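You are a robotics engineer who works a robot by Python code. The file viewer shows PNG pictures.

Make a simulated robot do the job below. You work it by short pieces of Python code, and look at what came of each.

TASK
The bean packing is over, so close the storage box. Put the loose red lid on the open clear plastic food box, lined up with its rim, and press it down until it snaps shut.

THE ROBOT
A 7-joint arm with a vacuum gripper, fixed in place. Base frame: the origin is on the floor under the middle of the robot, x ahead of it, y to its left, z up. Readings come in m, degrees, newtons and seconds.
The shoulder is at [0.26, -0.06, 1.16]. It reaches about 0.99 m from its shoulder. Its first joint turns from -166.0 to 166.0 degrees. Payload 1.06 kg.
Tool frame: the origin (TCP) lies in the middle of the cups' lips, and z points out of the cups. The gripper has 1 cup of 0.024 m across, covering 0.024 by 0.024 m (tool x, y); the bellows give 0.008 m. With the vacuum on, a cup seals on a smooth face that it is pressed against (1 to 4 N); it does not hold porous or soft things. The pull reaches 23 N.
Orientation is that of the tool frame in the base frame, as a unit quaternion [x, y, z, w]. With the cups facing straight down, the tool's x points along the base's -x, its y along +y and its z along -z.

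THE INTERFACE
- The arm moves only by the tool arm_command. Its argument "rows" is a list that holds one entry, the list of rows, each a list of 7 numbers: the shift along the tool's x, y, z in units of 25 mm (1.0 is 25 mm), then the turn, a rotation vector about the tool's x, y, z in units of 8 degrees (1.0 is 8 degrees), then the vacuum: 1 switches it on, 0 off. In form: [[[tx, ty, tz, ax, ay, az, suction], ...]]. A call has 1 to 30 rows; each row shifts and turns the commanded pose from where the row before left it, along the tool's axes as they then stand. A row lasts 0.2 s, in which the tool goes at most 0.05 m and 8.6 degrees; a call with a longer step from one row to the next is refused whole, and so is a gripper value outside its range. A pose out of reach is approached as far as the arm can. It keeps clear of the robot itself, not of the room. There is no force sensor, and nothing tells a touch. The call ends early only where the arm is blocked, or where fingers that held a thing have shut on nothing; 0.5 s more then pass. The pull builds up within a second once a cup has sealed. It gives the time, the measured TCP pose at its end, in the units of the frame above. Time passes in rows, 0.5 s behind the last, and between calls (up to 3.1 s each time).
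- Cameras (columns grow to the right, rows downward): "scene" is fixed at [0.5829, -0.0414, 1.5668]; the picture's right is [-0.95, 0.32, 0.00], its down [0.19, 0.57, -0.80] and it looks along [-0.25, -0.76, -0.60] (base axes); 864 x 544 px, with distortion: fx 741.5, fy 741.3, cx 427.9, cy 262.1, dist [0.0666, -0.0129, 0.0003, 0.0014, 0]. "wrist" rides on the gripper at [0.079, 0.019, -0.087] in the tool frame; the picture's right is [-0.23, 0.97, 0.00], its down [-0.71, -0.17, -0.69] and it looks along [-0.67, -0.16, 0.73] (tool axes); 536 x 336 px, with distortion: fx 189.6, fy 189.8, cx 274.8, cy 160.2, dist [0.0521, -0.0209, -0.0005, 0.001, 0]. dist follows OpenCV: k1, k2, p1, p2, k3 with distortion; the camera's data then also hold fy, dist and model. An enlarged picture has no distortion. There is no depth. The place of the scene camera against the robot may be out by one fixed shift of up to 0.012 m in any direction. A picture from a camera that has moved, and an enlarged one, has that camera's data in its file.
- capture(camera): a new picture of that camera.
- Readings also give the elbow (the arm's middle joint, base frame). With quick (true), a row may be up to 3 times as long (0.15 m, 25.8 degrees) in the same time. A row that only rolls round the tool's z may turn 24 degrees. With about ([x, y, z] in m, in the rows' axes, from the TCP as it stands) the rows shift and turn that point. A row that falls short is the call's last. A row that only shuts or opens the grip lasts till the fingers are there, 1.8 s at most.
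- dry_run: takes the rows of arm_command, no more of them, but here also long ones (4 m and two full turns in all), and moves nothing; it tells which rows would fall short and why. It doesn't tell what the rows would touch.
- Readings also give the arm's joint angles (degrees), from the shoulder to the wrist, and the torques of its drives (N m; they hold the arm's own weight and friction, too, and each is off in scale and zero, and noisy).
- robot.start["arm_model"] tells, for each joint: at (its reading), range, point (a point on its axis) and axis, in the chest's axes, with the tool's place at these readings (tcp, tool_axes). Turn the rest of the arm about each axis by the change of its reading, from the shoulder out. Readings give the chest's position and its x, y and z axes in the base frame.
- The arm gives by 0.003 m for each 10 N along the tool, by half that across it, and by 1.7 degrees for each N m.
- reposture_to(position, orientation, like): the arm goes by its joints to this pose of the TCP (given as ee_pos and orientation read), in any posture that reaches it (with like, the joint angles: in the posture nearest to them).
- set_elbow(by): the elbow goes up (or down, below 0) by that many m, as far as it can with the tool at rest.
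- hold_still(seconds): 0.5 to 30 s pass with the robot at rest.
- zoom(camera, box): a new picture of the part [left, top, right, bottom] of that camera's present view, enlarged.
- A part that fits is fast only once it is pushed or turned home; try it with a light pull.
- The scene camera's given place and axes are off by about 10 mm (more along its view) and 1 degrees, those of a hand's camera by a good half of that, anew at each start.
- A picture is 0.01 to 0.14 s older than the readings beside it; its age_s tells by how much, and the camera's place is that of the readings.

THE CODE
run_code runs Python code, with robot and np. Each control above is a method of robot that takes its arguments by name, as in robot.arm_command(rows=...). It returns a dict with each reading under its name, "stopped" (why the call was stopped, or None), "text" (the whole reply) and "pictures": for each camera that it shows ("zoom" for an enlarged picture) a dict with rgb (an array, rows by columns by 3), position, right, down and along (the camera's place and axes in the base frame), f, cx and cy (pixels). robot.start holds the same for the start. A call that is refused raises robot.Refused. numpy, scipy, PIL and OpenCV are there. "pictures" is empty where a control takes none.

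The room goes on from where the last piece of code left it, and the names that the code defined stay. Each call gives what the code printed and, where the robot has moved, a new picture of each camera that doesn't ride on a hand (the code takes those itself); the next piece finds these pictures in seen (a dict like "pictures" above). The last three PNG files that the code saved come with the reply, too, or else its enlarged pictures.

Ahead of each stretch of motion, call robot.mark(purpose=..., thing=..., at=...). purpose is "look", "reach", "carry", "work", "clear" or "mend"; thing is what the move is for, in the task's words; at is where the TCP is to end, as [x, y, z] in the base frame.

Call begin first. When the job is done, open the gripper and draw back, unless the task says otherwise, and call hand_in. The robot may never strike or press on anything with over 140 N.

Request:
begin()

```text
The code runs in /workdir/runs/start0.
t: 0.0
ee_pos: [0.0592, -0.5553, 1.1574]
orientation: [0.0, 1.0, 0.0, -0.001]
joint angles: [102.5, 23.6, -3.1, 99.4, 1.4, 57.0, -106.1]
joint torques: [1.49, -20.12, 0.32, -7.75, -0.69, 0.08, -0.08]
elbow: [0.2127, -0.2552, 1.5218]
chest position: [0.2606, -0.0015, 1.1588]
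chest axes: [[1.0, 0.0002, -0.0006], [-0.0002, 1.0, 0.0011], [0.0006, -0.0011, 1.0]]
at 0 s; pictures: scene
```

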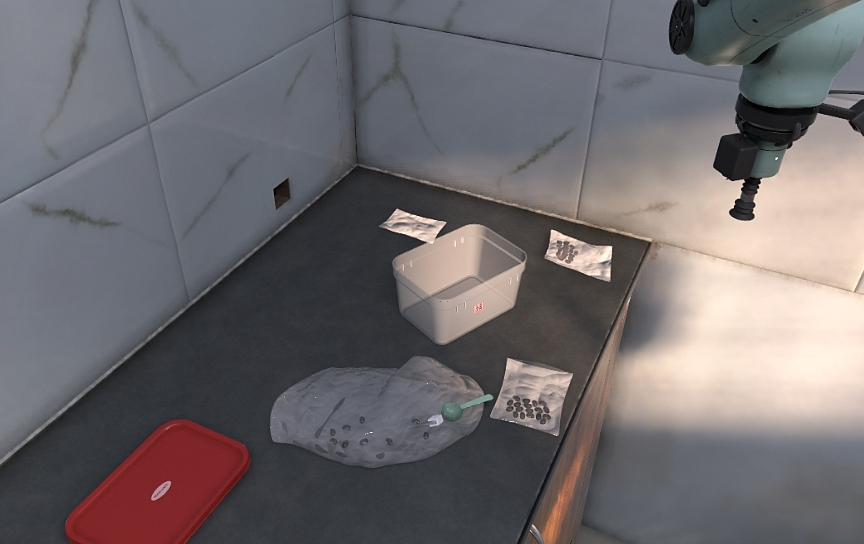

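```python
import json
from PIL import Image
s=robot.start
for k,v in s.items():
    if k!='pictures': print(k, v)
for k,v in s['pictures'].items():
    print(k,{a:(b if a!='rgb' else b.shape) for a,b in v.items()})
z1=robot.zoom(camera='scene',box=[370,200,560,360])
z2=robot.zoom(camera='scene',box=[40,390,280,544])
w=robot.capture(camera='wrist')
for z in (z1,z2,w):
    for k,v in z['pictures'].items(): print(k,{a:(b if a!='rgb' else b.shape) for a,b in v.items()})
Image.fromarray(z1['pictures']['zoom']['rgb']).save('z1.png')
Image.fromarray(z2['pictures']['zoom']['rgb']).save('z2.png')
Image.fromarray(w['pictures']['wrist']['rgb']).save('w.png')
```

```text
stopped None
text t: 0.0
ee_pos: [0.0592, -0.5553, 1.1574]
orientation: [0.0, 1.0, 0.0, -0.001]
joint angles: [102.5, 23.6, -3.1, 99.4, 1.4, 57.0, -106.1]
joint torques: [1.49, -20.12, 0.32, -7.75, -0.69, 0.08, -0.08]
elbow: [0.2127, -0.2552, 1.5218]
chest position: [0.2606, -0.0015, 1.1588]
chest axes: [[1.0, 0.0002, -0.0006], [-0.0002, 1.0, 0.0011], [0.0006, -0.0011, 1.0]]
t 0.0
ee_pos [0.0592, -0.5553, 1.1574]
orientation [0.0, 1.0, 0.0, -0.001]
joint angles [102.5, 23.6, -3.1, 99.4, 1.4, 57.0, -106.1]
joint torques [1.49, -20.12, 0.32, -7.75, -0.69, 0.08, -0.08]
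elbow [0.2127, -0.2552, 1.5218]
chest position [0.2606, -0.0015, 1.1588]
chest axes [[1.0, 0.0002, -0.0006], [-0.0002, 1.0, 0.0011], [0.0006, -0.0011, 1.0]]
arm_model {'at': [102.45, 23.63, -3.07, 99.35, 1.45, 56.99, -106.07], 'range': [[-164.0, 164.0], [-84.0, 118.0], [-147.0, 147.0], [2.0, 147.0], [-164.0, 164.0], [-115.0, 115.0], [-172.0, 172.0]], 'point': [[-0.0006, -0.0589, -0.1494], [-0.0007, -0.0587, 0.0006], [-0.0115, -0.1071, 0.1142], [-0.0465, -0.255, 0.3636], [-0.0787, -0.3706, 0.3331], [-0.202, -0.5529, 0.1977], [-0.202, -0.5531, 0.1277]], 'axis': [[0.0006, -0.0011, -1.0], [0.9765, -0.2156, 0.0008], [-0.087, -0.3904, 0.9165], [0.9645, -0.2633, -0.0206], [-0.2319, -0.807, -0.5431], [0.961, -0.2765, 0.0006], [0.0, -0.0022, -1.0]], 'slides': [False, False, False, False, False, False, False], 'tcp': [-0.202, -0.5533, -0.0003], 'tool_axes': [[-1.0, -0.0003, 0.0], [-0.0003, 1.0, -0.0022], [0.0, -0.0022, -1.0]]}
scene {'position': array([ 0.5829, -0.0414,  1.5668]), 'right': array([-0.9483,  0.3174,  0.    ]), 'down': array([ 0.1899,  0.5674, -0.8012]), 'along': array([-0.2543, -0.7598, -0.5984]), 'f': 741.5, 'cx': 427.9, 'cy': 262.1, 'fy': 741.3, 'dist': array([ 0.0666, -0.0129,  0.0003,  0.0014,  0.    ]), 'model': 'radial', 'age_s': 0.065, 'rgb': (544, 864, 3)}
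wrist {'position': array([-0.0175, -0.5355,  1.2454]), 'right': array([2.338e-01, 9.723e-01, 5.000e-04]), 'down': array([ 0.7089, -0.1708,  0.6843]), 'along': array([ 0.6654, -0.1596, -0.7291]), 'f': 189.6, 'cx': 274.8, 'cy': 160.2, 'fy': 189.8, 'dist': array([ 0.0521, -0.0209, -0.0005,  0.001 ,  0.    ]), 'model': 'radial', 'age_s': 0.045, 'rgb': (336, 536, 3)}
zoom {'position': array([ 0.5829, -0.0414,  1.5668]), 'right': array([-0.9483,  0.3174,  0.    ]), 'down': array([ 0.1899,  0.5674, -0.8012]), 'along': array([-0.2543, -0.7598, -0.5984]), 'f': 2523.9, 'cx': 306.1, 'cy': 211.2, 'age_s': 0.065, 'rgb': (544, 864, 3)}
zoom {'position': array([ 0.5829, -0.0414,  1.5668]), 'right': array([-0.9483,  0.3174,  0.    ]), 'down': array([ 0.1899,  0.5674, -0.8012]), 'along': array([-0.2543, -0.7598, -0.5984]), 'f': 2635.5, 'cx': 1370.4, 'cy': -447.0, 'age_s': 0.065, 'rgb': (544, 864, 3)}
wrist {'position': array([-0.0175, -0.5355,  1.2454]), 'right': array([2.338e-01, 9.723e-01, 5.000e-04]), 'down': array([ 0.7089, -0.1708,  0.6843]), 'along': array([ 0.6654, -0.1596, -0.7291]), 'f': 189.6, 'cx': 274.8, 'cy': 160.2, 'fy': 189.8, 'dist': array([ 0.0521, -0.0209, -0.0005,  0.001 ,  0.    ]), 'model': 'radial', 'age_s': 0.045, 'rgb': (336, 536, 3)}
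at 0 s; pictures: z1.png, z2.png, w.png
```

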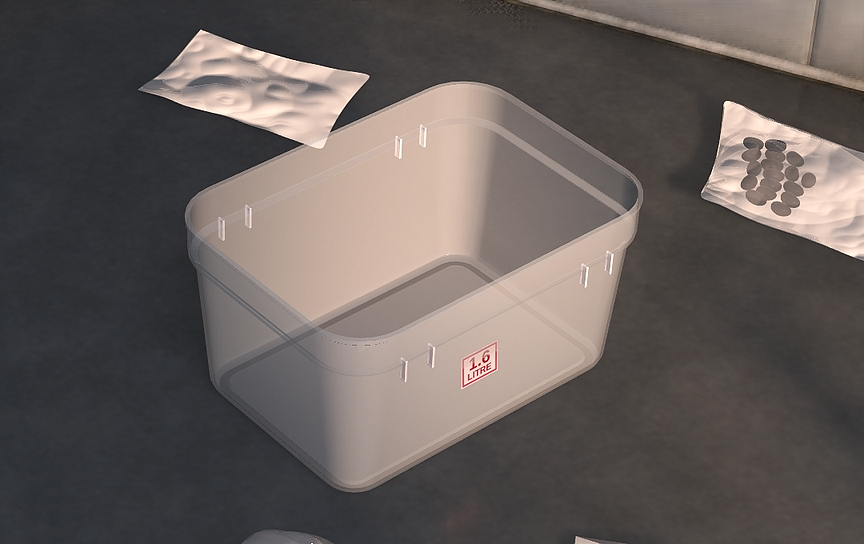

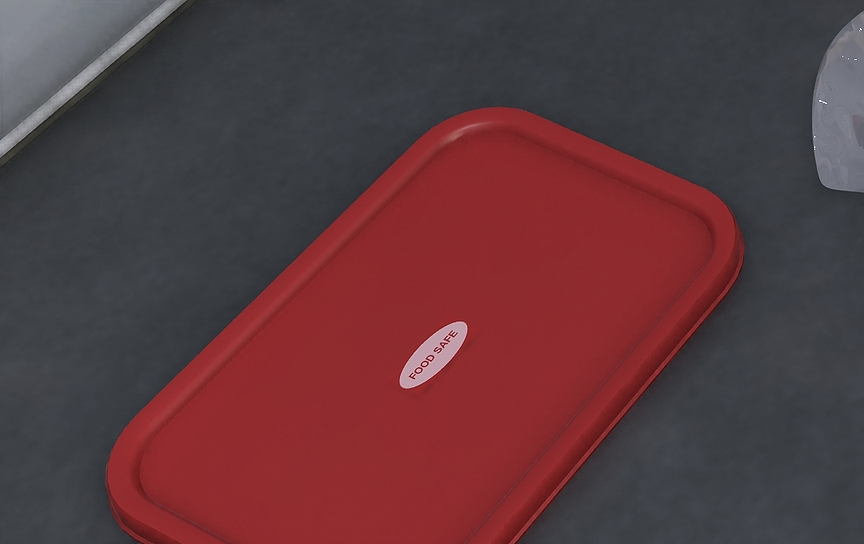

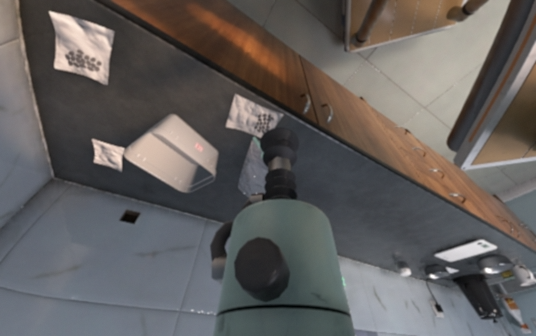

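```python
import cv2, pickle
P={}
def zoom(cam,box,name):
    z=robot.zoom(camera=cam,box=[int(b) for b in box])['pictures']['zoom']
    P[name]=z
    Image.fromarray(z['rgb']).save(name+'.png')
    print(name,z['f'],z['cx'],z['cy'],z['rgb'].shape)
    return z
P['s_box']=z1['pictures']['zoom'];P['s_lid']=z2['pictures']['zoom']
zoom('wrist',[105,100,245,200],'w0_box')
zoom('wrist',[20,0,300,190],'w0_all')
zoom('scene',[340,150,680,450],'s_all')
```

```text
w0_box 632.6 593.8 199.3 (332, 536, 3)
w0_all 330.5 469.7 279.9 (332, 536, 3)
s_all 1349.4 284.5 203.6 (544, 864, 3)
at 0 s; pictures: w0_box.png, w0_all.png, s_all.png
```

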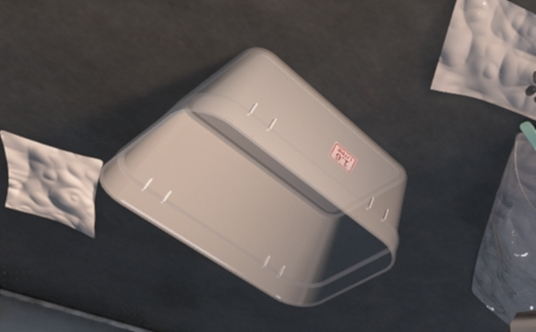

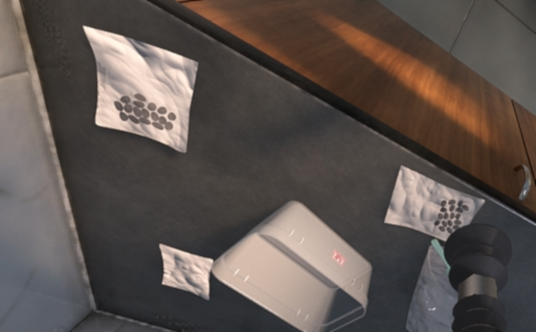

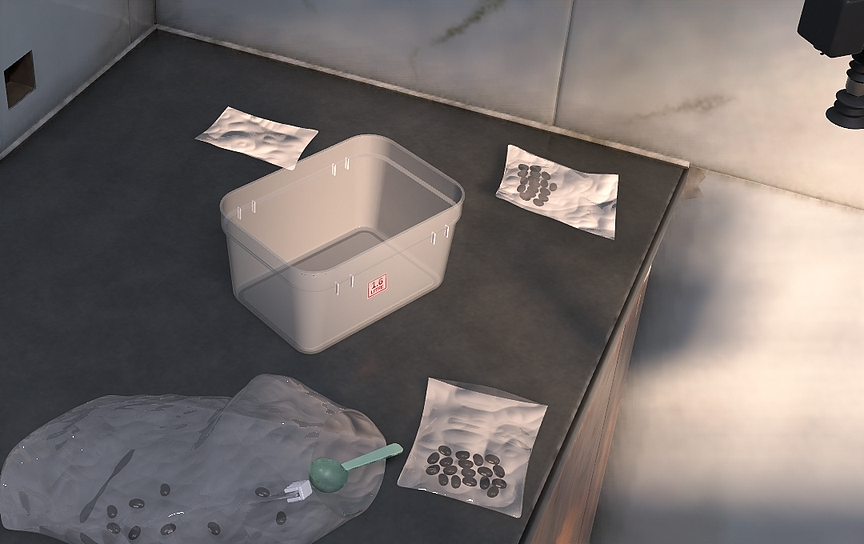

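```python
def ray(c,uv):
    u,v=uv
    x=(u-c['cx'])/c['f'];y=(v-c['cy'])/c.get('fy',c['f'])
    if 'dist' in c:
        p=cv2.undistortPoints(np.array([[[x,y]]],float),np.eye(3),np.array(c['dist']))[0,0];x,y=p
    d=x*np.array(c['right'])+y*np.array(c['down'])+np.array(c['along'])
    return np.array(c['position']),d/np.linalg.norm(d)
def tri(obs):
    A=np.zeros((3,3));b=np.zeros(3);R=[]
    for c,uv in obs:
        o,d=ray(c,uv);M=np.eye(3)-np.outer(d,d);A+=M;b+=M@o;R.append((o,M))
    p=np.linalg.solve(A,b)
    return p,[np.linalg.norm(M@(p-o)) for o,M in R]
def onz(c,uv,z):
    o,d=ray(c,uv);return o+d*(z-o[2])/d[2]
def proj(c,p):
    p=np.atleast_2d(p)-np.array(c['position'])
    x=p@np.array(c['right'])/(p@np.array(c['along']));y=p@np.array(c['down'])/(p@np.array(c['along']))
    if 'dist' in c:
        k1,k2,p1,p2,k3=c['dist'];r2=x*x+y*y;f=1+k1*r2+k2*r2**2
        x,y=x*f+2*p1*x*y+p2*(r2+2*x*x),y*f+p1*(r2+2*y*y)+2*p2*x*y
    return np.c_[x*c['f']+c['cx'],y*c.get('fy',c['f'])+c['cy']]
np.set_printoptions(precision=4,suppress=True)
S=[(221,228),(248,216),(398,147),(423,135),(404,369),(432,355),(585,275),(610,262),(479,365)]
W=[(282,271),(266,261),(167,197),(147,184),(385,215),(370,203),(271,125),(253,109),(343,156)]
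for a,b in zip(S,W): print(tri([(P['s_box'],a),(P['w0_box'],b)]))
print()
S2=[(510,145),(618,175),(614,238),(496,193),(429,378),(547,406),(398,484),(157,27),(229,107),(318,130)]
W2=[(97,122),(83,26),(198,61),(186,152),(384,222),(401,166),(452,241),(95,311),(163,287),(160,244)]
for a,b in zip(S2,W2): print(a,tri([(P['s_all'],a),(P['w0_all'],b)]))
```

```text
(array([ 0.3336, -0.9033,  0.8848]), [np.float64(0.0026188565145569952), np.float64(0.0026188565145567185)])
(array([ 0.3191, -0.9098,  0.8839]), [np.float64(0.0022660509246961403), np.float64(0.0022660509246964296)])
(array([ 0.235 , -0.9436,  0.881 ]), [np.float64(0.0016080901755940985), np.float64(0.0016080901755944294)])
(array([ 0.22  , -0.9501,  0.8802]), [np.float64(0.0015944170301509786), np.float64(0.0015944170301510233)])
(array([ 0.2903, -0.7835,  0.8866]), [np.float64(0.0032709214304109248), np.float64(0.003270921430410815)])
(array([ 0.2757, -0.7892,  0.886 ]), [np.float64(0.0031046342868272397), np.float64(0.0031046342868271213)])
(array([ 0.1914, -0.8235,  0.8825]), [np.float64(0.002492754076552429), np.float64(0.0024927540765525454)])
(array([ 0.1769, -0.8288,  0.8817]), [np.float64(0.00286355965696816), np.float64(0.00286355965696812)])
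(array([ 0.2464, -0.8058,  0.8585]), [np.float64(0.0038110512401921155), np.float64(0.0038110512401921533)])

(510, 145) (array([ 0.0096, -1.0355,  0.7982]), [np.float64(0.0020157084611552097), np.float64(0.002015708461155089)])
(618, 175) (array([-0.072 , -0.9597,  0.793 ]), [np.float64(0.0030405743685210517), np.float64(0.003040574368520909)])
(614, 238) (array([-0.0139, -0.8622,  0.7985]), [np.float64(0.006196545065781234), np.float64(0.006196545065781048)])
(496, 193) (array([ 0.0673, -0.9475,  0.8103]), [np.float64(0.0044285246595364034), np.float64(0.004428524659536242)])
(429, 378) (array([ 0.2283, -0.733 ,  0.8165]), [np.float64(0.0046129510109341135), np.float64(0.004612951010934109)])
(547, 406) (array([ 0.1523, -0.6761,  0.8148]), [np.float64(0.005908558039330671), np.float64(0.00590855803933084)])
(398, 484) (array([ 0.291 , -0.6426,  0.812 ]), [np.float64(0.005075884764053669), np.float64(0.005075884764053718)])
(157, 27) (array([ 0.2901, -1.3762,  0.8061]), [np.float64(0.0014999115912332258), np.float64(0.0014999115912333492)])
(229, 107) (array([ 0.263 , -1.1793,  0.8118]), [np.float64(0.0014576437768352738), np.float64(0.0014576437768353135)])
(318, 130) (array([ 0.1865, -1.1172,  0.8028]), [np.float64(0.0014481694572769325), np.float64(0.001448169457276688)])
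at 0 s; pictures: none, as the robot has not moved
```

```python
for uv in [(433,355),(440,125),(130,425),(530,112),(700,187),(740,270),(520,540)]:
    print(uv,onz(P['s_lid'],uv,0.82))
zoom('scene',[385,215,535,350],'s_box2')
zoom('scene',[680,130,824,230],'s_cup0')
zoom('wrist',[235,115,325,175],'w_cup0')
print(proj(P['s_cup0'],s['ee_pos']),proj(P['w_cup0'],s['ee_pos']))
```

```text
(433, 355) [ 0.7077 -0.6621  0.82  ]
(440, 125) [ 0.7006 -0.7654  0.82  ]
(130, 425) [ 0.8033 -0.6654  0.82  ]
(530, 112) [ 0.6688 -0.7613  0.82  ]
(700, 187) [ 0.6137 -0.706   0.82  ]
(740, 270) [ 0.605  -0.6647  0.82  ]
(520, 540) [ 0.685  -0.5815  0.82  ]
s_box2 2988.6 302.9 189.9 (544, 864, 3)
s_cup0 4061.8 -1315.2 716.6 (544, 864, 3)
w_cup0 1052.5 239.5 249.7 (332, 536, 3)
[[447.2536 383.5371]] [[227.3787 227.7893]]
at 0 s; pictures: s_box2.png, s_cup0.png, w_cup0.png
```

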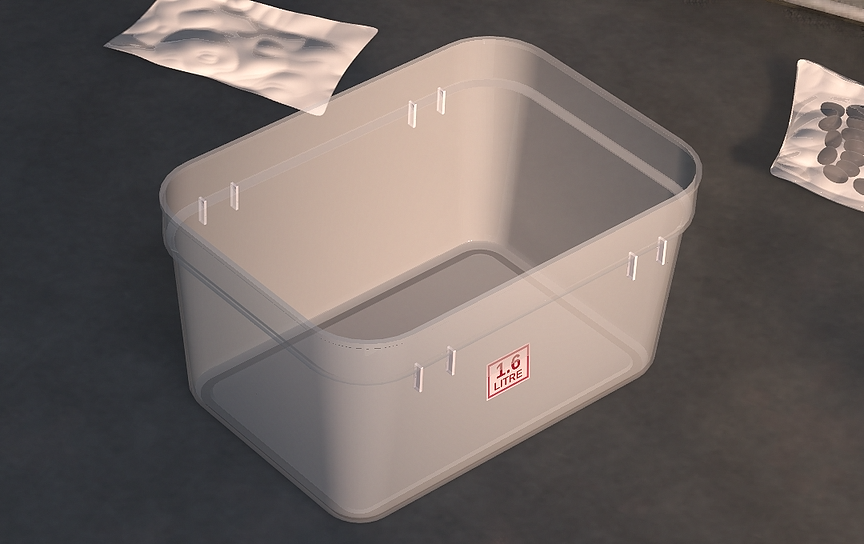

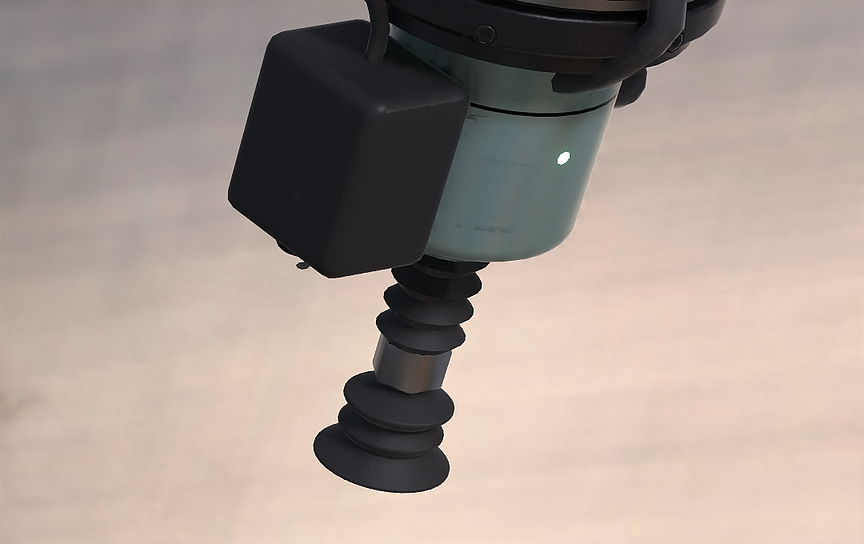

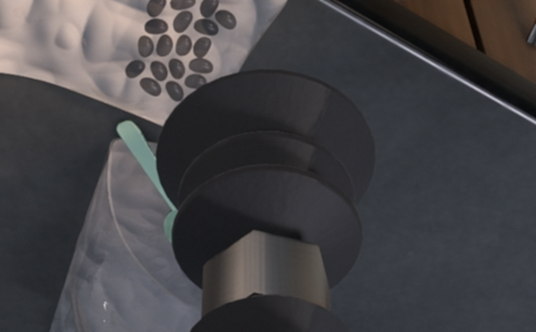

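```python
from scipy.spatial.transform import Rotation as Rot, Slerp
R0=np.diag([-1.,1,-1])
def Ryaw(a): return Rot.from_euler('z',a,degrees=True).as_matrix()@R0
cmd={'p':np.array(s['ee_pos']),'R':Rot.from_quat(s['orientation']).as_matrix()}
def rows_for(poses,suc,p=None,R=None):
    p=cmd['p'].copy() if p is None else p; R=cmd['R'].copy() if R is None else R
    rows=[]
    for i,(q,Q) in enumerate(poses):
        t=R.T@(q-p)/0.025; a=np.degrees(Rot.from_matrix(R.T@Q).as_rotvec())/8
        rows.append([*map(float,t),*map(float,a),suc[i] if hasattr(suc,'__len__') else suc]);p,R=q,Q
    return rows
def line(q,Q,n,p=None,R=None):
    p=cmd['p'] if p is None else p; R=cmd['R'] if R is None else R
    sl=Slerp([0,1],Rot.from_matrix([R,Q]));out=[]
    for i in range(1,n+1):
        u=i/n;u=u*u*(3-2*u)
        out.append((p+(np.array(q)-p)*u,sl(u).as_matrix()))
    return out
LOG=[]
def go(poses,suc):
    r=robot.arm_command(rows=[rows_for(poses,suc)])
    cmd['p'],cmd['R']=np.array(poses[-1][0]),poses[-1][1]
    LOG.append(r);print(r['text']);print('stopped',r['stopped'],'cmd',cmd['p'],'rot err',np.degrees(Rot.from_matrix(Rot.from_quat(r['orientation']).as_matrix()@cmd['R'].T).as_rotvec()))
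    return r
POSE={0:(np.array(s['ee_pos']),Rot.from_quat(s['orientation']).as_matrix())}
test=[(np.array([0.25,-0.59,1.08]),Ryaw(-25)),(np.array([0.66,-0.655,0.92]),Ryaw(-32)),(np.array([0.708,-0.662,0.81]),Ryaw(-32)),(np.array([0.66,-0.68,0.96]),Ryaw(-32)),(np.array([0.25,-0.866,0.96]),Ryaw(-54)),(np.array([0.25,-0.866,0.89]),Ryaw(-54))]
print(robot.dry_run(rows=[rows_for(test,0)])['text'])
```

```text
would fall short: row 5, 6 (row 5: the arm is stretched; short by 0.02 m and 1.0 degrees; no clear posture reaches the last pose from here; it does with the tool turned by [-24.0, -18.0, 0.0] degrees about the base axes)
at 0 s; pictures: scene
```

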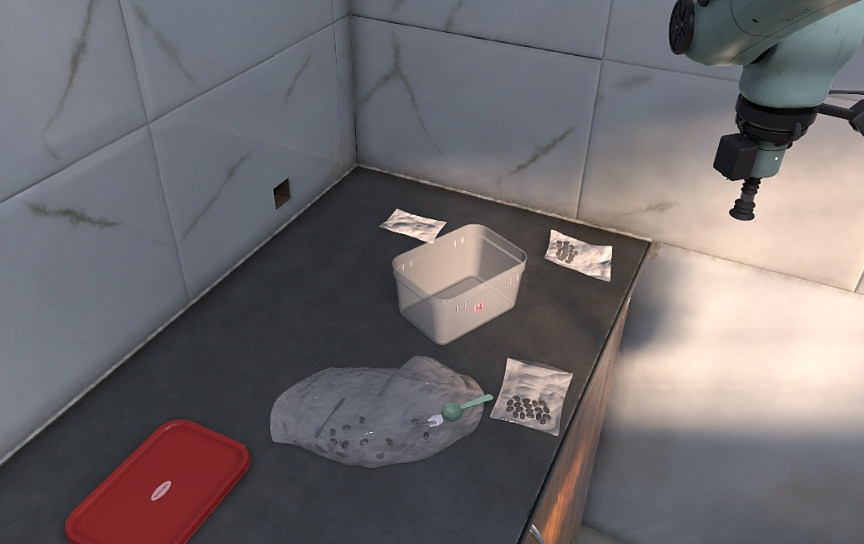

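```python
robot.mark(purpose='reach',thing='red lid',at=[0.69,-0.655,0.82])
r=go(line([0.27,-0.62,1.07],Ryaw(-28),10),0)
def rec(i,r): POSE[i]=(np.array(r['ee_pos']),Rot.from_quat(r['orientation']).as_matrix())
rec(1,r)
w=robot.capture(camera='wrist')['pictures']['wrist'];P['w1']=w
Image.fromarray(w['rgb']).save('w1.png')
print(proj(w,[0.255,-0.866,0.88]),proj(s['pictures']['scene'],r['ee_pos']))
```

```text
t: 3.0
ee_pos: [0.2695, -0.6201, 1.072]
orientation: [0.241, 0.971, 0.002, 0.0]
joint angles: [77.5, 33.2, -6.5, 98.5, 4.9, 48.7, -58.2]
joint torques: [1.58, -22.76, -0.28, -6.78, -0.6, 0.15, -0.12]
elbow: [0.3139, -0.3111, 1.4856]
joints allow a turn about the tool's z of: [270.0, -170.0]
chest position: [0.2608, -0.0017, 1.1588]
chest axes: [[1.0, 0.0, -0.0008], [0.0, 1.0, 0.0012], [0.0008, -0.0012, 1.0]]
stopped None cmd [ 0.27 -0.62  1.07] rot err [ 0.2223 -0.0554  0.122 ]
[[171.3299 150.2763]] [[531.3138 269.9031]]
at 3 s; pictures: scene, w1.png
```

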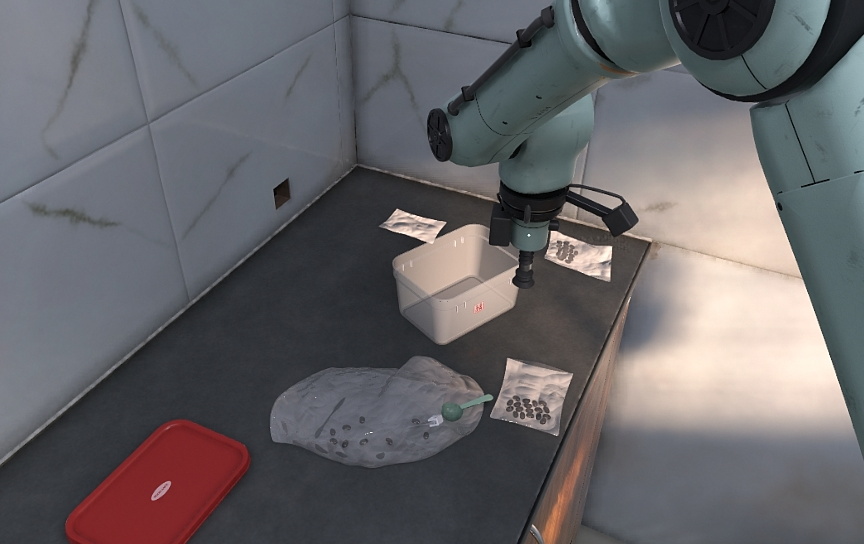

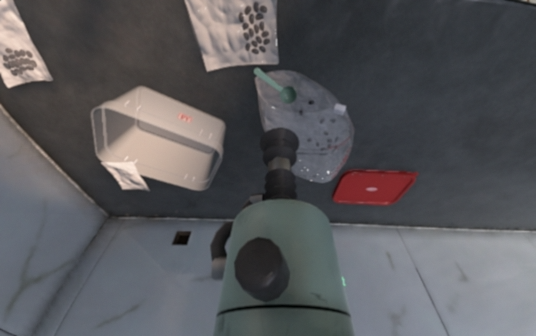

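```python
zoom('scene',[455,215,599,305],'s_cup1')
zoom('wrist',[85,80,235,200],'w1_box')
zoom('wrist',[325,155,425,220],'w1_lid')
```

```text
s_cup1 4473.0 -163.5 284.4 (544, 864, 3)
w1_box 529.3 580.9 221.2 (332, 536, 3)
w1_lid 976.9 -237.4 26.3 (332, 536, 3)
at 3 s; pictures: s_cup1.png, w1_box.png, w1_lid.png
```

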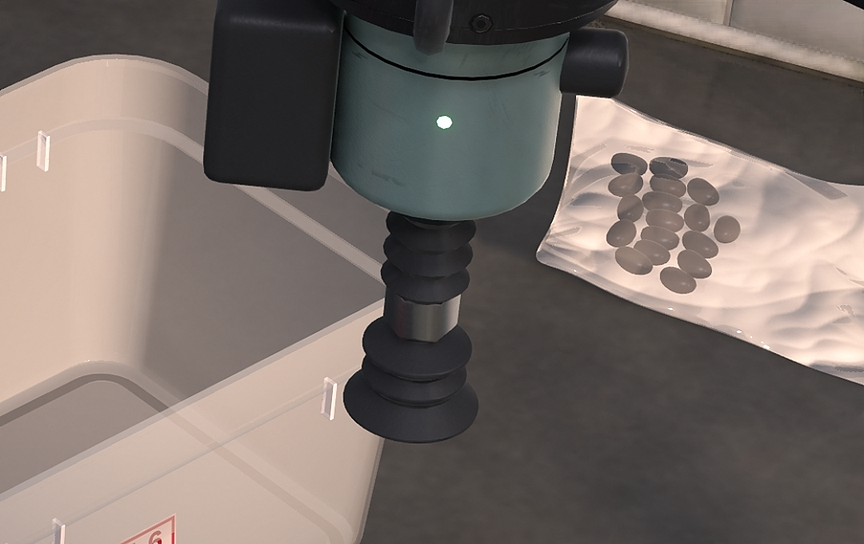

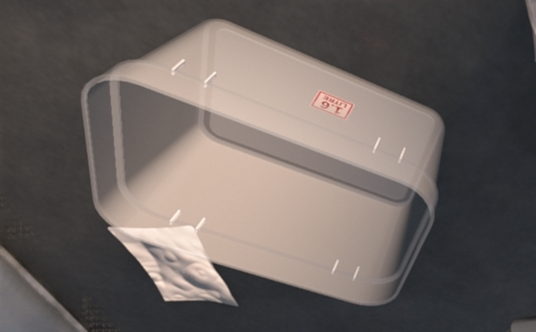

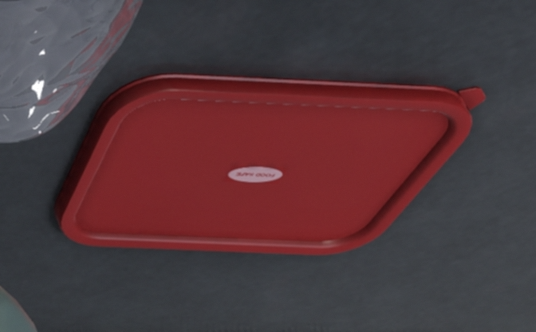

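```python
zoom('wrist',[90,85,180,141],'w1_boxa')
zoom('wrist',[145,100,235,156],'w1_boxb')
zoom('wrist',[85,130,175,186],'w1_boxc')
zoom('wrist',[145,140,235,196],'w1_boxd')
zoom('wrist',[90,200,200,260],'w1_wall')
zoom('wrist',[0,35,90,91],'w1_pk1')
zoom('wrist',[200,0,310,70],'w1_pk2')
zoom('wrist',[250,65,370,160],'w1_bag')
```

```text
w1_boxa 1138.8 1088.6 443.5 (332, 536, 3)
w1_boxb 1128.8 765.6 355.7 (332, 536, 3)
w1_boxc 1138.8 1119.0 178.5 (332, 536, 3)
w1_boxd 1128.8 765.9 119.5 (332, 536, 3)
w1_wall 956.5 907.5 -179.4 (332, 536, 3)
w1_pk1 1040.4 1520.9 694.8 (332, 536, 3)
w1_pk2 935.4 364.1 769.0 (332, 536, 3)
w1_bag 671.1 145.4 332.4 (332, 536, 3)
at 3 s; pictures: w1_pk1.png, w1_pk2.png, w1_bag.png
```

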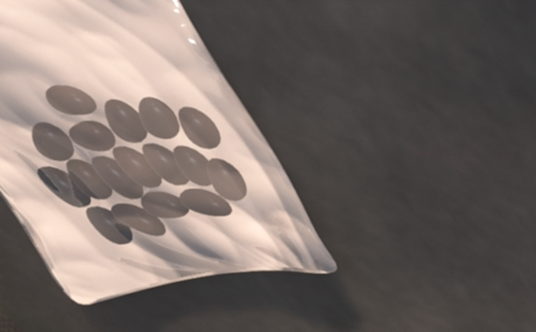

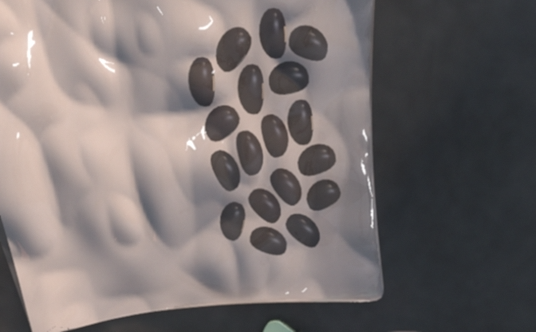

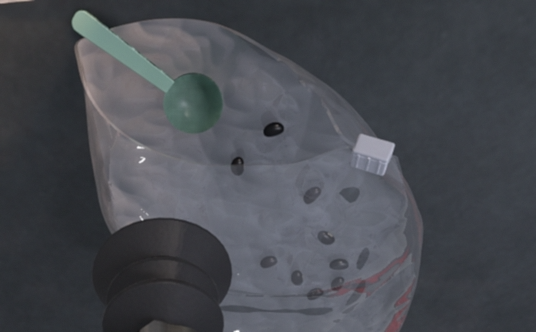

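```python
zoom('scene',[250,140,394,230],'s_wall')
zoom('scene',[510,210,654,300],'s_pk1')
zoom('scene',[440,350,584,440],'s_pk2')
zoom('scene',[305,375,455,470],'s_bag')
```

```text
s_wall 4462.6 1067.6 735.2 (544, 864, 3)
s_pk1 4487.0 -495.2 314.6 (544, 864, 3)
s_pk2 4467.8 -72.3 -525.7 (544, 864, 3)
s_bag 4282.5 708.0 -650.4 (544, 864, 3)
at 3 s; pictures: s_pk1.png, s_pk2.png, s_bag.png
```

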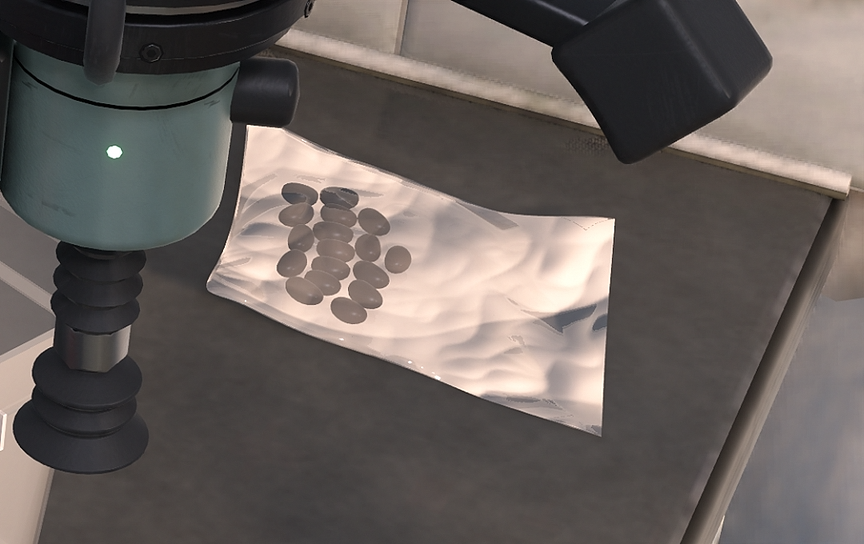

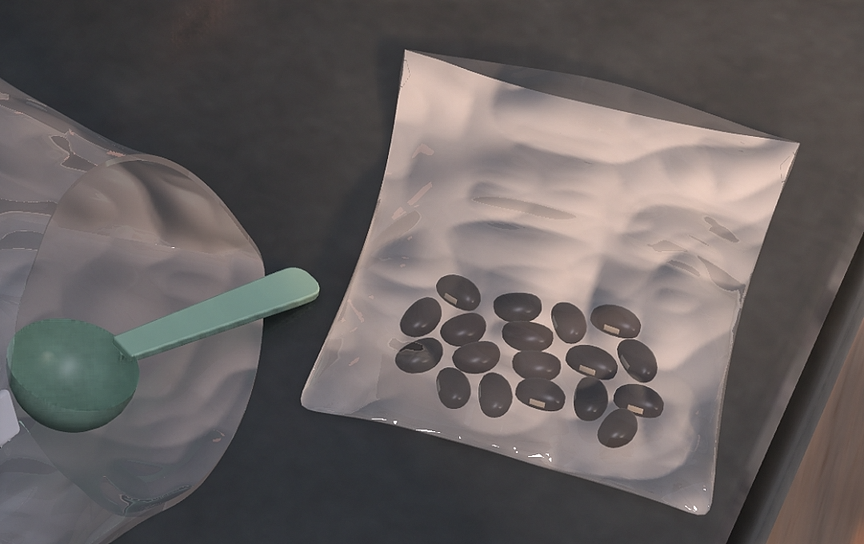

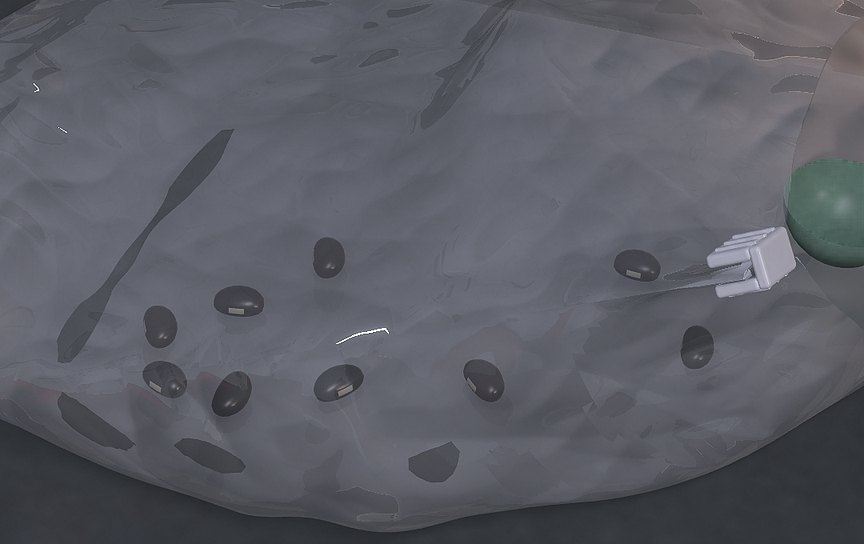

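```python
def sheet(names,fn,cols=2):
    ims=[P[n]['rgb'] for n in names]
    while len(ims)%cols: ims.append(np.zeros_like(ims[0]))
    Image.fromarray(np.vstack([np.hstack(ims[i:i+cols]) for i in range(0,len(ims),cols)])).save(fn)
sheet(['w1_boxa','w1_boxb','w1_boxc','w1_boxd'],'a.png')
sheet(['w1_wall'],'b.png',1)
sheet(['s_wall'],'c.png',1)
```

```text
at 3 s; pictures: a.png, b.png, c.png
```

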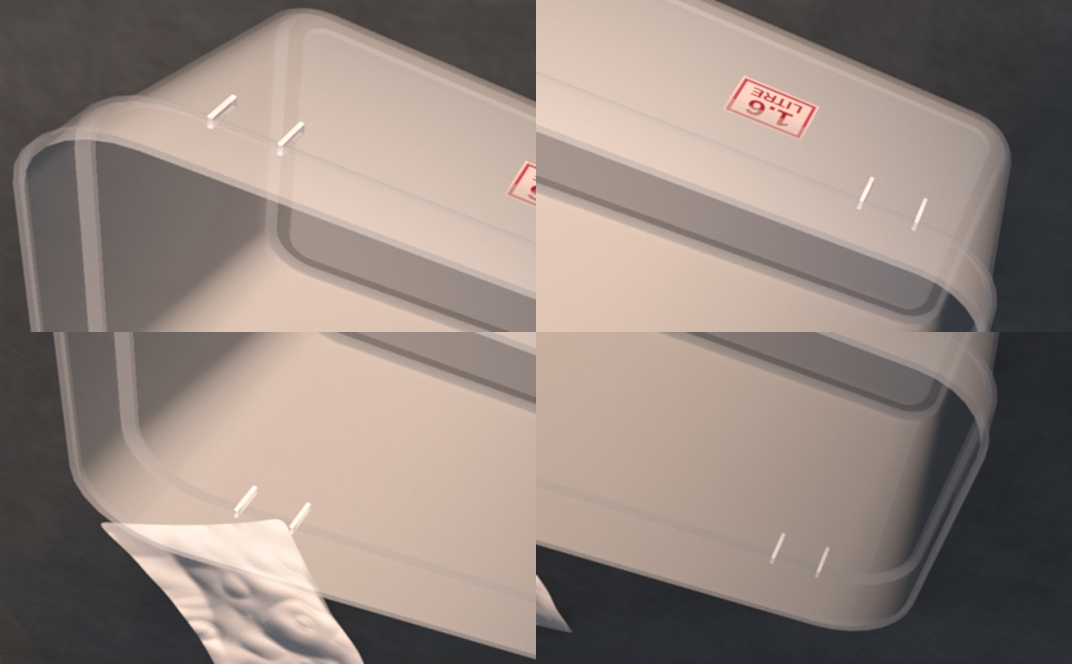

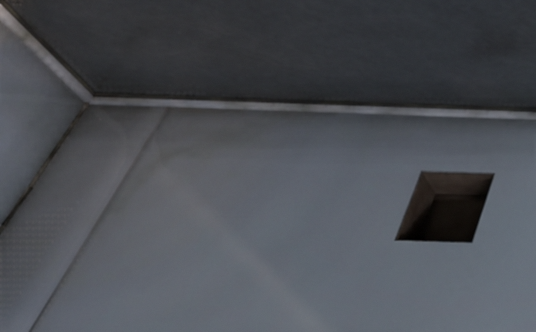

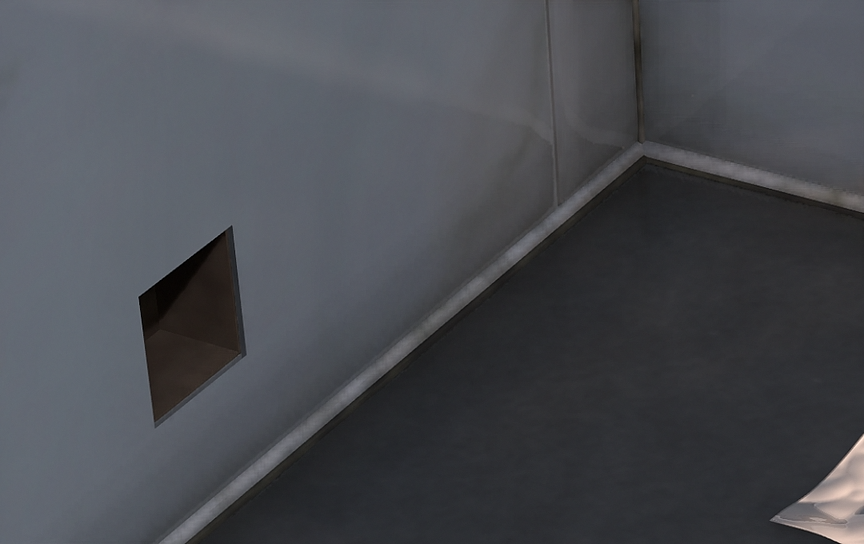

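```python
from scipy.optimize import least_squares
from scipy.ndimage import map_coordinates, gaussian_filter
OBS=[]
def add(im,d,sig=1.0):
    for k,v in d.items(): OBS.append((im,k,np.array(v,float),sig))
add('s_box2',dict(n1=(661,250),n2=(632,266),n3=(451,360),n4=(418,377),f1=(441,100),f2=(412,113),f3=(235,196),f4=(203,210),lab=(508,372)),1.5)
add('w0_box',dict(n1=(253,109),n2=(271,125),n3=(370,203),n4=(385,215),f1=(147,184),f2=(167,197),f3=(266,261),f4=(282,271),lab=(343,156)))
add('w1_boxa',dict(n1=(222,111),n2=(291,138)));add('w1_boxb',dict(n3=(330,193),n4=(384,214),lab=(235.5,107)))
add('w1_boxc',dict(f1=(245,169),f2=(299,186)));add('w1_boxd',dict(f3=(241,216),f4=(286,230)))
add('s_wall',dict(h1=(138,297),h2=(232,225),h3=(246,354),h4=(155,428),cor=(642,150)),2)
add('w1_wall',dict(h3=(421,171),h4=(495,173),h2=(394,240),h1=(472,242),cor=(90,100)),1.2)
add('w0_all',dict(cor=(93,312)),2)
add('s_pk1',dict(A=(398,259),B=(349,310),C=(304,290),D=(299,194),E=(373,222),F=(291,263),k1=(615,219),k2=(601,436)),1.5)
add('w1_pk1',dict(A=(70,100),B=(199,127),C=(227,178),D=(109,225),E=(52,141),F=(206,202)))
add('w0_all',dict(k1=(82.5,25.5),k2=(198.5,61),A=(140,97)),1)
add('s_pk2',dict(p1=(458,292),p2=(420,316),p3=(419,355),p4=(617,428),p5=(638,401),p6=(615,321),p7=(453,387)),1.5)
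add('w1_pk2',dict(p1=(232,220),p2=(268,240),p3=(303,230),p4=(308,43),p5=(273,33),p6=(201,81),p7=(323,194)))
add('w_cup0',dict(p1=(135,68),p2=(152,86),p3=(175,90),p7=(196,81),p4=(225,19)))
add('s_bag',dict(b1=(637,265),b2=(697,347),b3=(484,380),b4=(339,383),b5=(329,257),b6=(239,301),b7=(231,394)),1.5)
add('w1_bag',dict(b1=(237,165),b2=(274,129),b3=(312,194),b4=(326,237),b5=(268,261),b6=(297,277),b7=(339,264)))
add('s_lid',dict(L=(433,355)),1.5);add('w1_lid',dict(L=(255,174)))
def radial_edges(name,c,ab,angs,rot=0,w=12):
    g=gaussian_filter(P[name]['rgb'].astype(float),(0.8,0.8,0));out=[]
    cr,sr=np.cos(np.radians(rot)),np.sin(np.radians(rot))
    for a in np.radians(angs):
        v=np.array([ab[0]*np.cos(a),ab[1]*np.sin(a)]);v=np.array([cr*v[0]-sr*v[1],sr*v[0]+cr*v[1]]);n=v/np.linalg.norm(v)
        t=np.arange(-w,w,0.25);pts=np.array(c)+v+t[:,None]*n
        pr=np.stack([map_coordinates(g[...,k],[pts[:,1],pts[:,0]],order=3) for k in range(3)],1)
        d=np.linalg.norm(np.gradient(pr,axis=0),axis=1);out.append(pts[np.argmax(d)])
    return np.array(out)
CUP=[('s_cup0',0,radial_edges('s_cup0',(381,456),(69,35),np.arange(-20,205,15),12,7)),
     ('s_cup1',1,radial_edges('s_cup1',(411,401),(68,42),np.arange(-20,205,15),5,7)),
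     ('w_cup0',0,radial_edges('w_cup0',(266,150),(110,81),np.arange(175,380,15),0,7))]
def draw(name,pts,col=(0,255,0),im=None):
    im=P[name]['rgb'].copy() if im is None else im
    for p in pts:
        if abs(p).max()<5000: cv2.circle(im,(int(round(p[0])),int(round(p[1]))),1,col,-1)
    return im
for i,(n,_,e) in enumerate(CUP): Image.fromarray(draw(n,e)).save(f'e{i}.png')
def pidx(name):
    if name=='w_cup0': return 0
    return int(name[1:].split('_')[0])
def cam(name,x,dp=None):
    c=dict(P[name]);M=np.c_[c['right'],c['down'],c['along']]
    U,_,Vt=np.linalg.svd(M);M=U@Vt
    if name[0]=='s':
        pos=c['position']+x[0:3];M=M@Rot.from_rotvec(x[3:6]).as_matrix()
    else:
        pos=c['position']+M@x[6:9];M=M@Rot.from_rotvec(x[9:12]).as_matrix()
        i=pidx(name)
        if dp is not None and i<len(dp):
            D=Rot.from_rotvec(dp[i,3:]).as_matrix();pos=POSE[i][0]+dp[i,:3]+D@(pos-POSE[i][0]);M=D@M
    c['position']=pos;c['right'],c['down'],c['along']=M.T
    return c
def BA(verbose=True):
    keys=sorted({o[1] for o in OBS});keys=[k for k in keys if sum(o[1]==k for o in OBS)>1]
    X0=np.array([tri([(P[o[0]],o[2]) for o in OBS if o[1]==k])[0] for k in keys]);ki={k:i for i,k in enumerate(keys)}
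    n=len(POSE);names={o[0] for o in OBS}|{c[0] for c in CUP}
    def res(v,det=False):
        x=v[:12];rc=v[12];dp=v[13:13+6*n].reshape(n,6);X=v[13+6*n:].reshape(-1,3)
        C={m:cam(m,x,dp) for m in names};r=[]
        for im,k,uv,sig in OBS:
            if k in ki:
                e=(proj(C[im],X[ki[k]])[0]-uv)/sig;r.append(e)
                if det and np.abs(e).max()>1.5: print(im,k,e*sig)
        for im,i,e in CUP:
            c=C[im];p,R=POSE[i];p=p+dp[i,:3];R=Rot.from_rotvec(dp[i,3:]).as_matrix()@R
            d=np.outer((e[:,0]-c['cx'])/c['f'],c['right'])+np.outer((e[:,1]-c['cy'])/c['f'],c['down'])+c['along']
            t=((p-c['position'])@R[:,2])/(d@R[:,2]);q=c['position']+d*t[:,None]-p
            ee=(np.linalg.norm(q,axis=1)-rc)/0.0005;r.append(ee)
            if det: print(im,'cup rms mm',np.sqrt(np.mean(ee**2))*0.5)
        r+= [x[:3]/0.012,x[3:6]/0.017,x[6:9]/0.006,x[9:12]/0.01,[(rc-0.012)/0.001],dp[:,:3].ravel()/0.0007,dp[:,3:].ravel()/0.002]
        return np.concatenate(r)
    sol=least_squares(res,np.r_[np.zeros(12),0.012,np.zeros(6*n),X0.ravel()],x_scale=0.001,loss='soft_l1',f_scale=2)
    v=sol.x;res(v,verbose);sd=np.sqrt(np.diag(np.linalg.inv(sol.jac.T@sol.jac)))
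    print('cost',sol.cost,'\nx',v[:13],'\nsd',sd[:13]);dp=v[13:13+6*n].reshape(n,6);print(dp)
    X=dict(zip(keys,v[13+6*n:].reshape(-1,3)));SD=dict(zip(keys,sd[13+6*n:].reshape(-1,3)))
    return v[:12],dp,X,SD
xc,dp,X,SD=BA()
for k in X: print(k,X[k],SD[k])
print(np.mean([X[k] for k in 'n1 n2 n3 n4 f1 f2 f3 f4'.split()],0))
```

```text
w0_box n2 [ 1.5408 -0.7757]
s_wall cor [ 0.6546 -4.8504]
s_pk1 A [-5.2918  1.8189]
s_cup0 cup rms mm 0.12995547976002794
s_cup1 cup rms mm 0.34722753278259133
w_cup0 cup rms mm 0.3988889827239179
cost 40.88401866592301 
x [ 0.0086 -0.0077  0.015  -0.0025  0.0229 -0.0004 -0.0047  0.0061 -0.0004
 -0.0152  0.0028  0.0046  0.0124] 
sd [0.0039 0.004  0.0045 0.0057 0.0047 0.0038 0.0006 0.0005 0.0008 0.0038
 0.0045 0.0053 0.0001]
[[-0.0002 -0.0002 -0.0003  0.0012  0.0006 -0.0006]
 [ 0.0001  0.0002  0.0003 -0.0017 -0.0001  0.0006]]
A [ 0.006  -0.9213  0.8404] [0.002  0.0028 0.0035]
B [ 0.0362 -0.8936  0.8502] [0.0028 0.0048 0.0051]
C [ 0.0432 -0.9059  0.8496] [0.0027 0.0047 0.005 ]
D [ 0.0223 -0.9486  0.8487] [0.0034 0.0062 0.0059]
E [ 0.0107 -0.9272  0.851 ] [0.004  0.0069 0.0067]
F [ 0.0395 -0.9204  0.848 ] [0.0028 0.005  0.0052]
L [ 0.693  -0.6505  0.8491] [0.0027 0.0026 0.0025]
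b1 [ 0.3818 -0.6557  0.8443] [0.0016 0.0017 0.0018]
b2 [ 0.3771 -0.6289  0.845 ] [0.0015 0.0016 0.0017]
b3 [ 0.4238 -0.6354  0.8448] [0.0017 0.0017 0.0018]
b4 [ 0.4538 -0.6447  0.8451] [0.0018 0.0018 0.0019]
b5 [ 0.4463 -0.68    0.8445] [0.0018 0.0018 0.0019]
b6 [ 0.4685 -0.674   0.8448] [0.0019 0.0019 0.002 ]
b7 [ 0.4767 -0.6494  0.8449] [0.0019 0.0019 0.0019]
cor [ 0.277  -1.3289  0.8423] [0.0036 0.0054 0.0051]
f1 [ 0.2121 -0.9282  0.909 ] [0.0018 0.0022 0.0026]
f2 [ 0.2261 -0.9227  0.9097] [0.0018 0.0022 0.0026]
f3 [ 0.3084 -0.8943  0.9098] [0.0018 0.002  0.0024]
f4 [ 0.3225 -0.889   0.9102] [0.0018 0.002  0.0023]
h1 [ 0.4688 -1.1466  0.9256] [0.0031 0.0035 0.0035]
h2 [ 0.4362 -1.1778  0.9255] [0.0032 0.0037 0.0037]
h3 [ 0.4365 -1.1768  0.8828] [0.0032 0.0039 0.0039]
h4 [ 0.469  -1.1452  0.8829] [0.0032 0.0037 0.0037]
k1 [-0.0586 -0.9119  0.8468] [0.0021 0.0031 0.0039]
k2 [-0.0074 -0.8313  0.8419] [0.0018 0.0024 0.0031]
lab [ 0.2388 -0.7933  0.8858] [0.0014 0.0016 0.0021]
n1 [ 0.1714 -0.813   0.9096] [0.0014 0.0017 0.0021]
n2 [ 0.1854 -0.8081  0.9097] [0.0013 0.0017 0.0021]
n3 [ 0.2676 -0.7791  0.9104] [0.0014 0.0015 0.0019]
n4 [ 0.2817 -0.7741  0.9104] [0.0014 0.0015 0.0019]
p1 [ 0.2423 -0.6502  0.8441] [0.0012 0.0014 0.0016]
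p2 [ 0.2534 -0.6458  0.8447] [0.0013 0.0014 0.0016]
p3 [ 0.2584 -0.6359  0.8444] [0.0013 0.0014 0.0016]
p4 [ 0.2269 -0.6034  0.8445] [0.0012 0.0014 0.0015]
p5 [ 0.219  -0.6089  0.8443] [0.0012 0.0014 0.0016]
p6 [ 0.2132 -0.6313  0.844 ] [0.0012 0.0014 0.0017]
p7 [ 0.2555 -0.6248  0.8449] [0.0012 0.0014 0.0016]
[ 0.2469 -0.8511  0.9098]
at 3 s; pictures: e0.png, e1.png, e2.png
```

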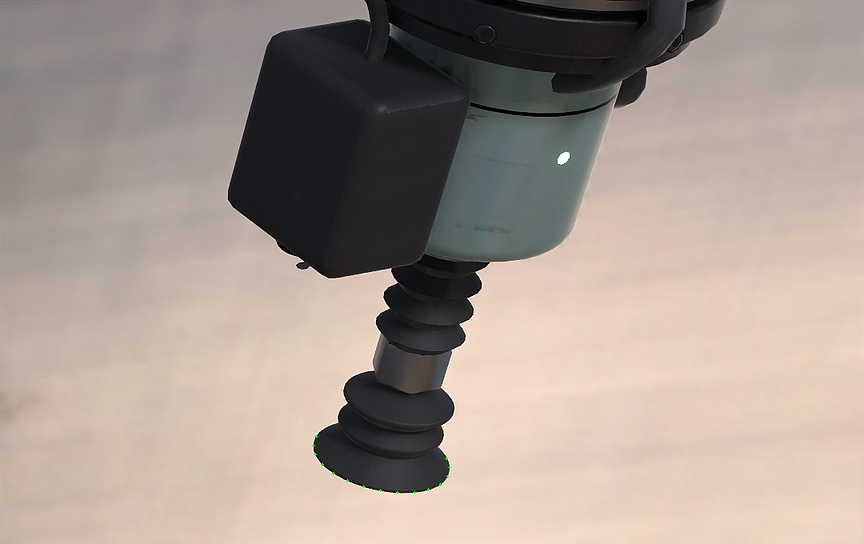

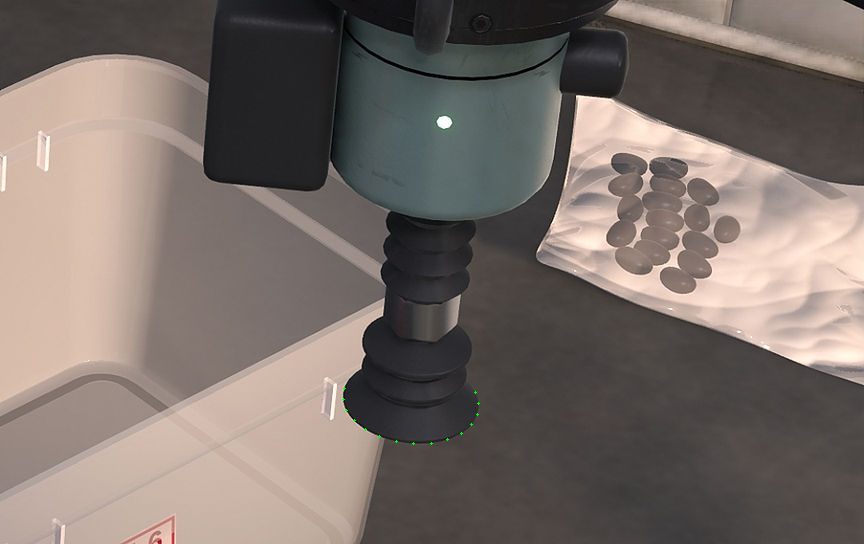

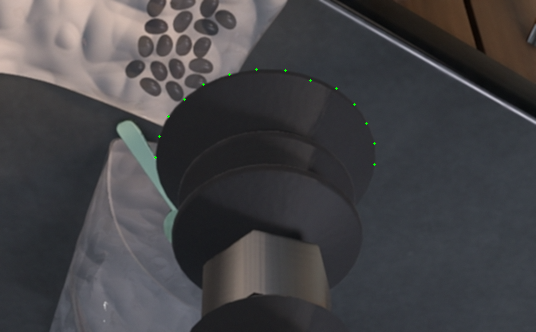

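```python
OBS[:]=[o for o in OBS if not (o[0]=='w0_all' and o[1]=='A')]
xc,dp,X,SD=BA()
def rrect(cx,cy,z,yaw,a,b,r,n=14,m=6):
    pts=[];nr=[]
    for k,(sx,sy) in enumerate([(1,1),(-1,1),(-1,-1),(1,-1)]):
        c=np.array([sx*(a-r),sy*(b-r)])
        for t in (np.arange(m)+.5)/m:
            an=np.pi/2*(k+t);v=np.array([np.cos(an),np.sin(an)]);pts.append(c+r*v);nr.append(v)
        an=np.pi/2*(k+1);v=np.array([np.cos(an),np.sin(an)]);s2=[(1,1),(-1,1),(-1,-1),(1,-1)][(k+1)%4];c2=np.array([s2[0]*(a-r),s2[1]*(b-r)])
        for t in (np.arange(n)+.5)/n: pts.append(c+(c2-c)*t+r*v);nr.append(v)
    pts=np.array(pts);cs,sn=np.cos(np.radians(yaw)),np.sin(np.radians(yaw));M=np.array([[cs,-sn],[sn,cs]])
    return np.c_[pts@M.T+[cx,cy],np.full(len(pts),z)]
def sdf(q,cx,cy,yaw,a,b,r):
    cs,sn=np.cos(np.radians(yaw)),np.sin(np.radians(yaw));d=np.abs((q[:,:2]-[cx,cy])@np.array([[cs,-sn],[sn,cs]]))-[a-r,b-r]
    return np.linalg.norm(np.maximum(d,0),axis=1)+np.minimum(d.max(1),0)-r
RIM={'s_box2':[(160,193),(170,170),(200,152),(270,121),(400,62),(450,41),(485,36),(530,47),(600,90),(670,131),(697,155),(701,172),(685,197),(600,243),(500,295),(420,336),(370,348),(320,335),(250,283),(190,236)],
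'w1_boxa':[(14,180),(20,250),(27,320),(30,146),(75,131),(140,143),(300,198),(500,267)],
'w1_boxc':[(58,40),(68,120),(80,165),(350,276),(480,310)],
'w1_boxd':[(40,232),(200,274),(320,298),(362,290),(384,262),(420,186),(448,128)]}
def rimres(v):
    return np.concatenate([sdf(np.array([onz(cam(n,xc,dp),uv,v[2]) for uv in pts]),v[0],v[1],*v[3:]) for n,pts in RIM.items()])*1000
so=least_squares(rimres,[0.247,-0.851,0.93,19.4,0.09,0.063,0.02],x_scale=[.001,.001,.001,1,.001,.001,.001],loss='soft_l1');BOX=so.x;print(BOX,np.round(so.fun,1))
Image.fromarray(draw('s_box2',proj(cam('s_box2',xc,dp),rrect(*BOX)))).save('a.png')
Image.fromarray(np.hstack([draw(n,proj(cam(n,xc,dp),rrect(*BOX))) for n in ('w0_box','w1_box')])).save('b.png')
for y in (-0.83,-0.835,-0.84,-0.845,-0.85):
    test=[(np.array([0.687,-0.636,0.92]),Ryaw(-32)),(np.array([0.687,-0.636,0.84]),Ryaw(-32)),(np.array([0.66,-0.65,0.97]),Ryaw(-32)),(np.array([0.247,y,0.97]),Ryaw(-54)),(np.array([0.247,y,0.93]),Ryaw(-54)),(np.array([0.247,y,0.90]),Ryaw(-54))]
    print(y,robot.dry_run(rows=[rows_for(test,0)])['text'])
```

```text
s_box2 n1 [-0.5777  2.3406]
w0_box n2 [ 2.0258 -0.6227]
s_cup0 cup rms mm 0.10817759061694592
s_cup1 cup rms mm 0.2498734004179101
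w_cup0 cup rms mm 0.3074429184632221
cost 31.640967193409693 
x [ 0.0121 -0.0084  0.0123  0.0004  0.0272 -0.0009 -0.0049  0.0059 -0.0016
 -0.0169  0.0042  0.0043  0.0124] 
sd [0.0039 0.004  0.0045 0.0057 0.0048 0.0038 0.0006 0.0005 0.0008 0.0038
 0.0045 0.0053 0.0001]
[[-0.0002 -0.0002 -0.0003  0.0012  0.0006  0.0001]
 [ 0.0001  0.0002  0.0003 -0.0016 -0.0002 -0.0001]]
[ 0.2469 -0.85    0.9348 19.5944  0.0889  0.0648  0.0278] [-0.4  0.4  0.7  0.2 -0.  -0.6 -0.4 -1.2 -0.5  1.5  0.9  0.2 -0.6 -0.3
 -0.4 -0.7  0.2 -0.3  0.1  0.2 -0.3  0.   0.4 -0.   0.2 -0.5  0.7  2.3
 -0.2 -0.2  0.4 -0.8 -2.   2.2  0.7 -0.4  0.7  0.2 -0.2 -0.4]
-0.83 every row is in reach
-0.835 every row is in reach
-0.84 every row is in reach
-0.845 every row is in reach
-0.85 every row is in reach
at 3 s; pictures: scene, a.png, b.png
```

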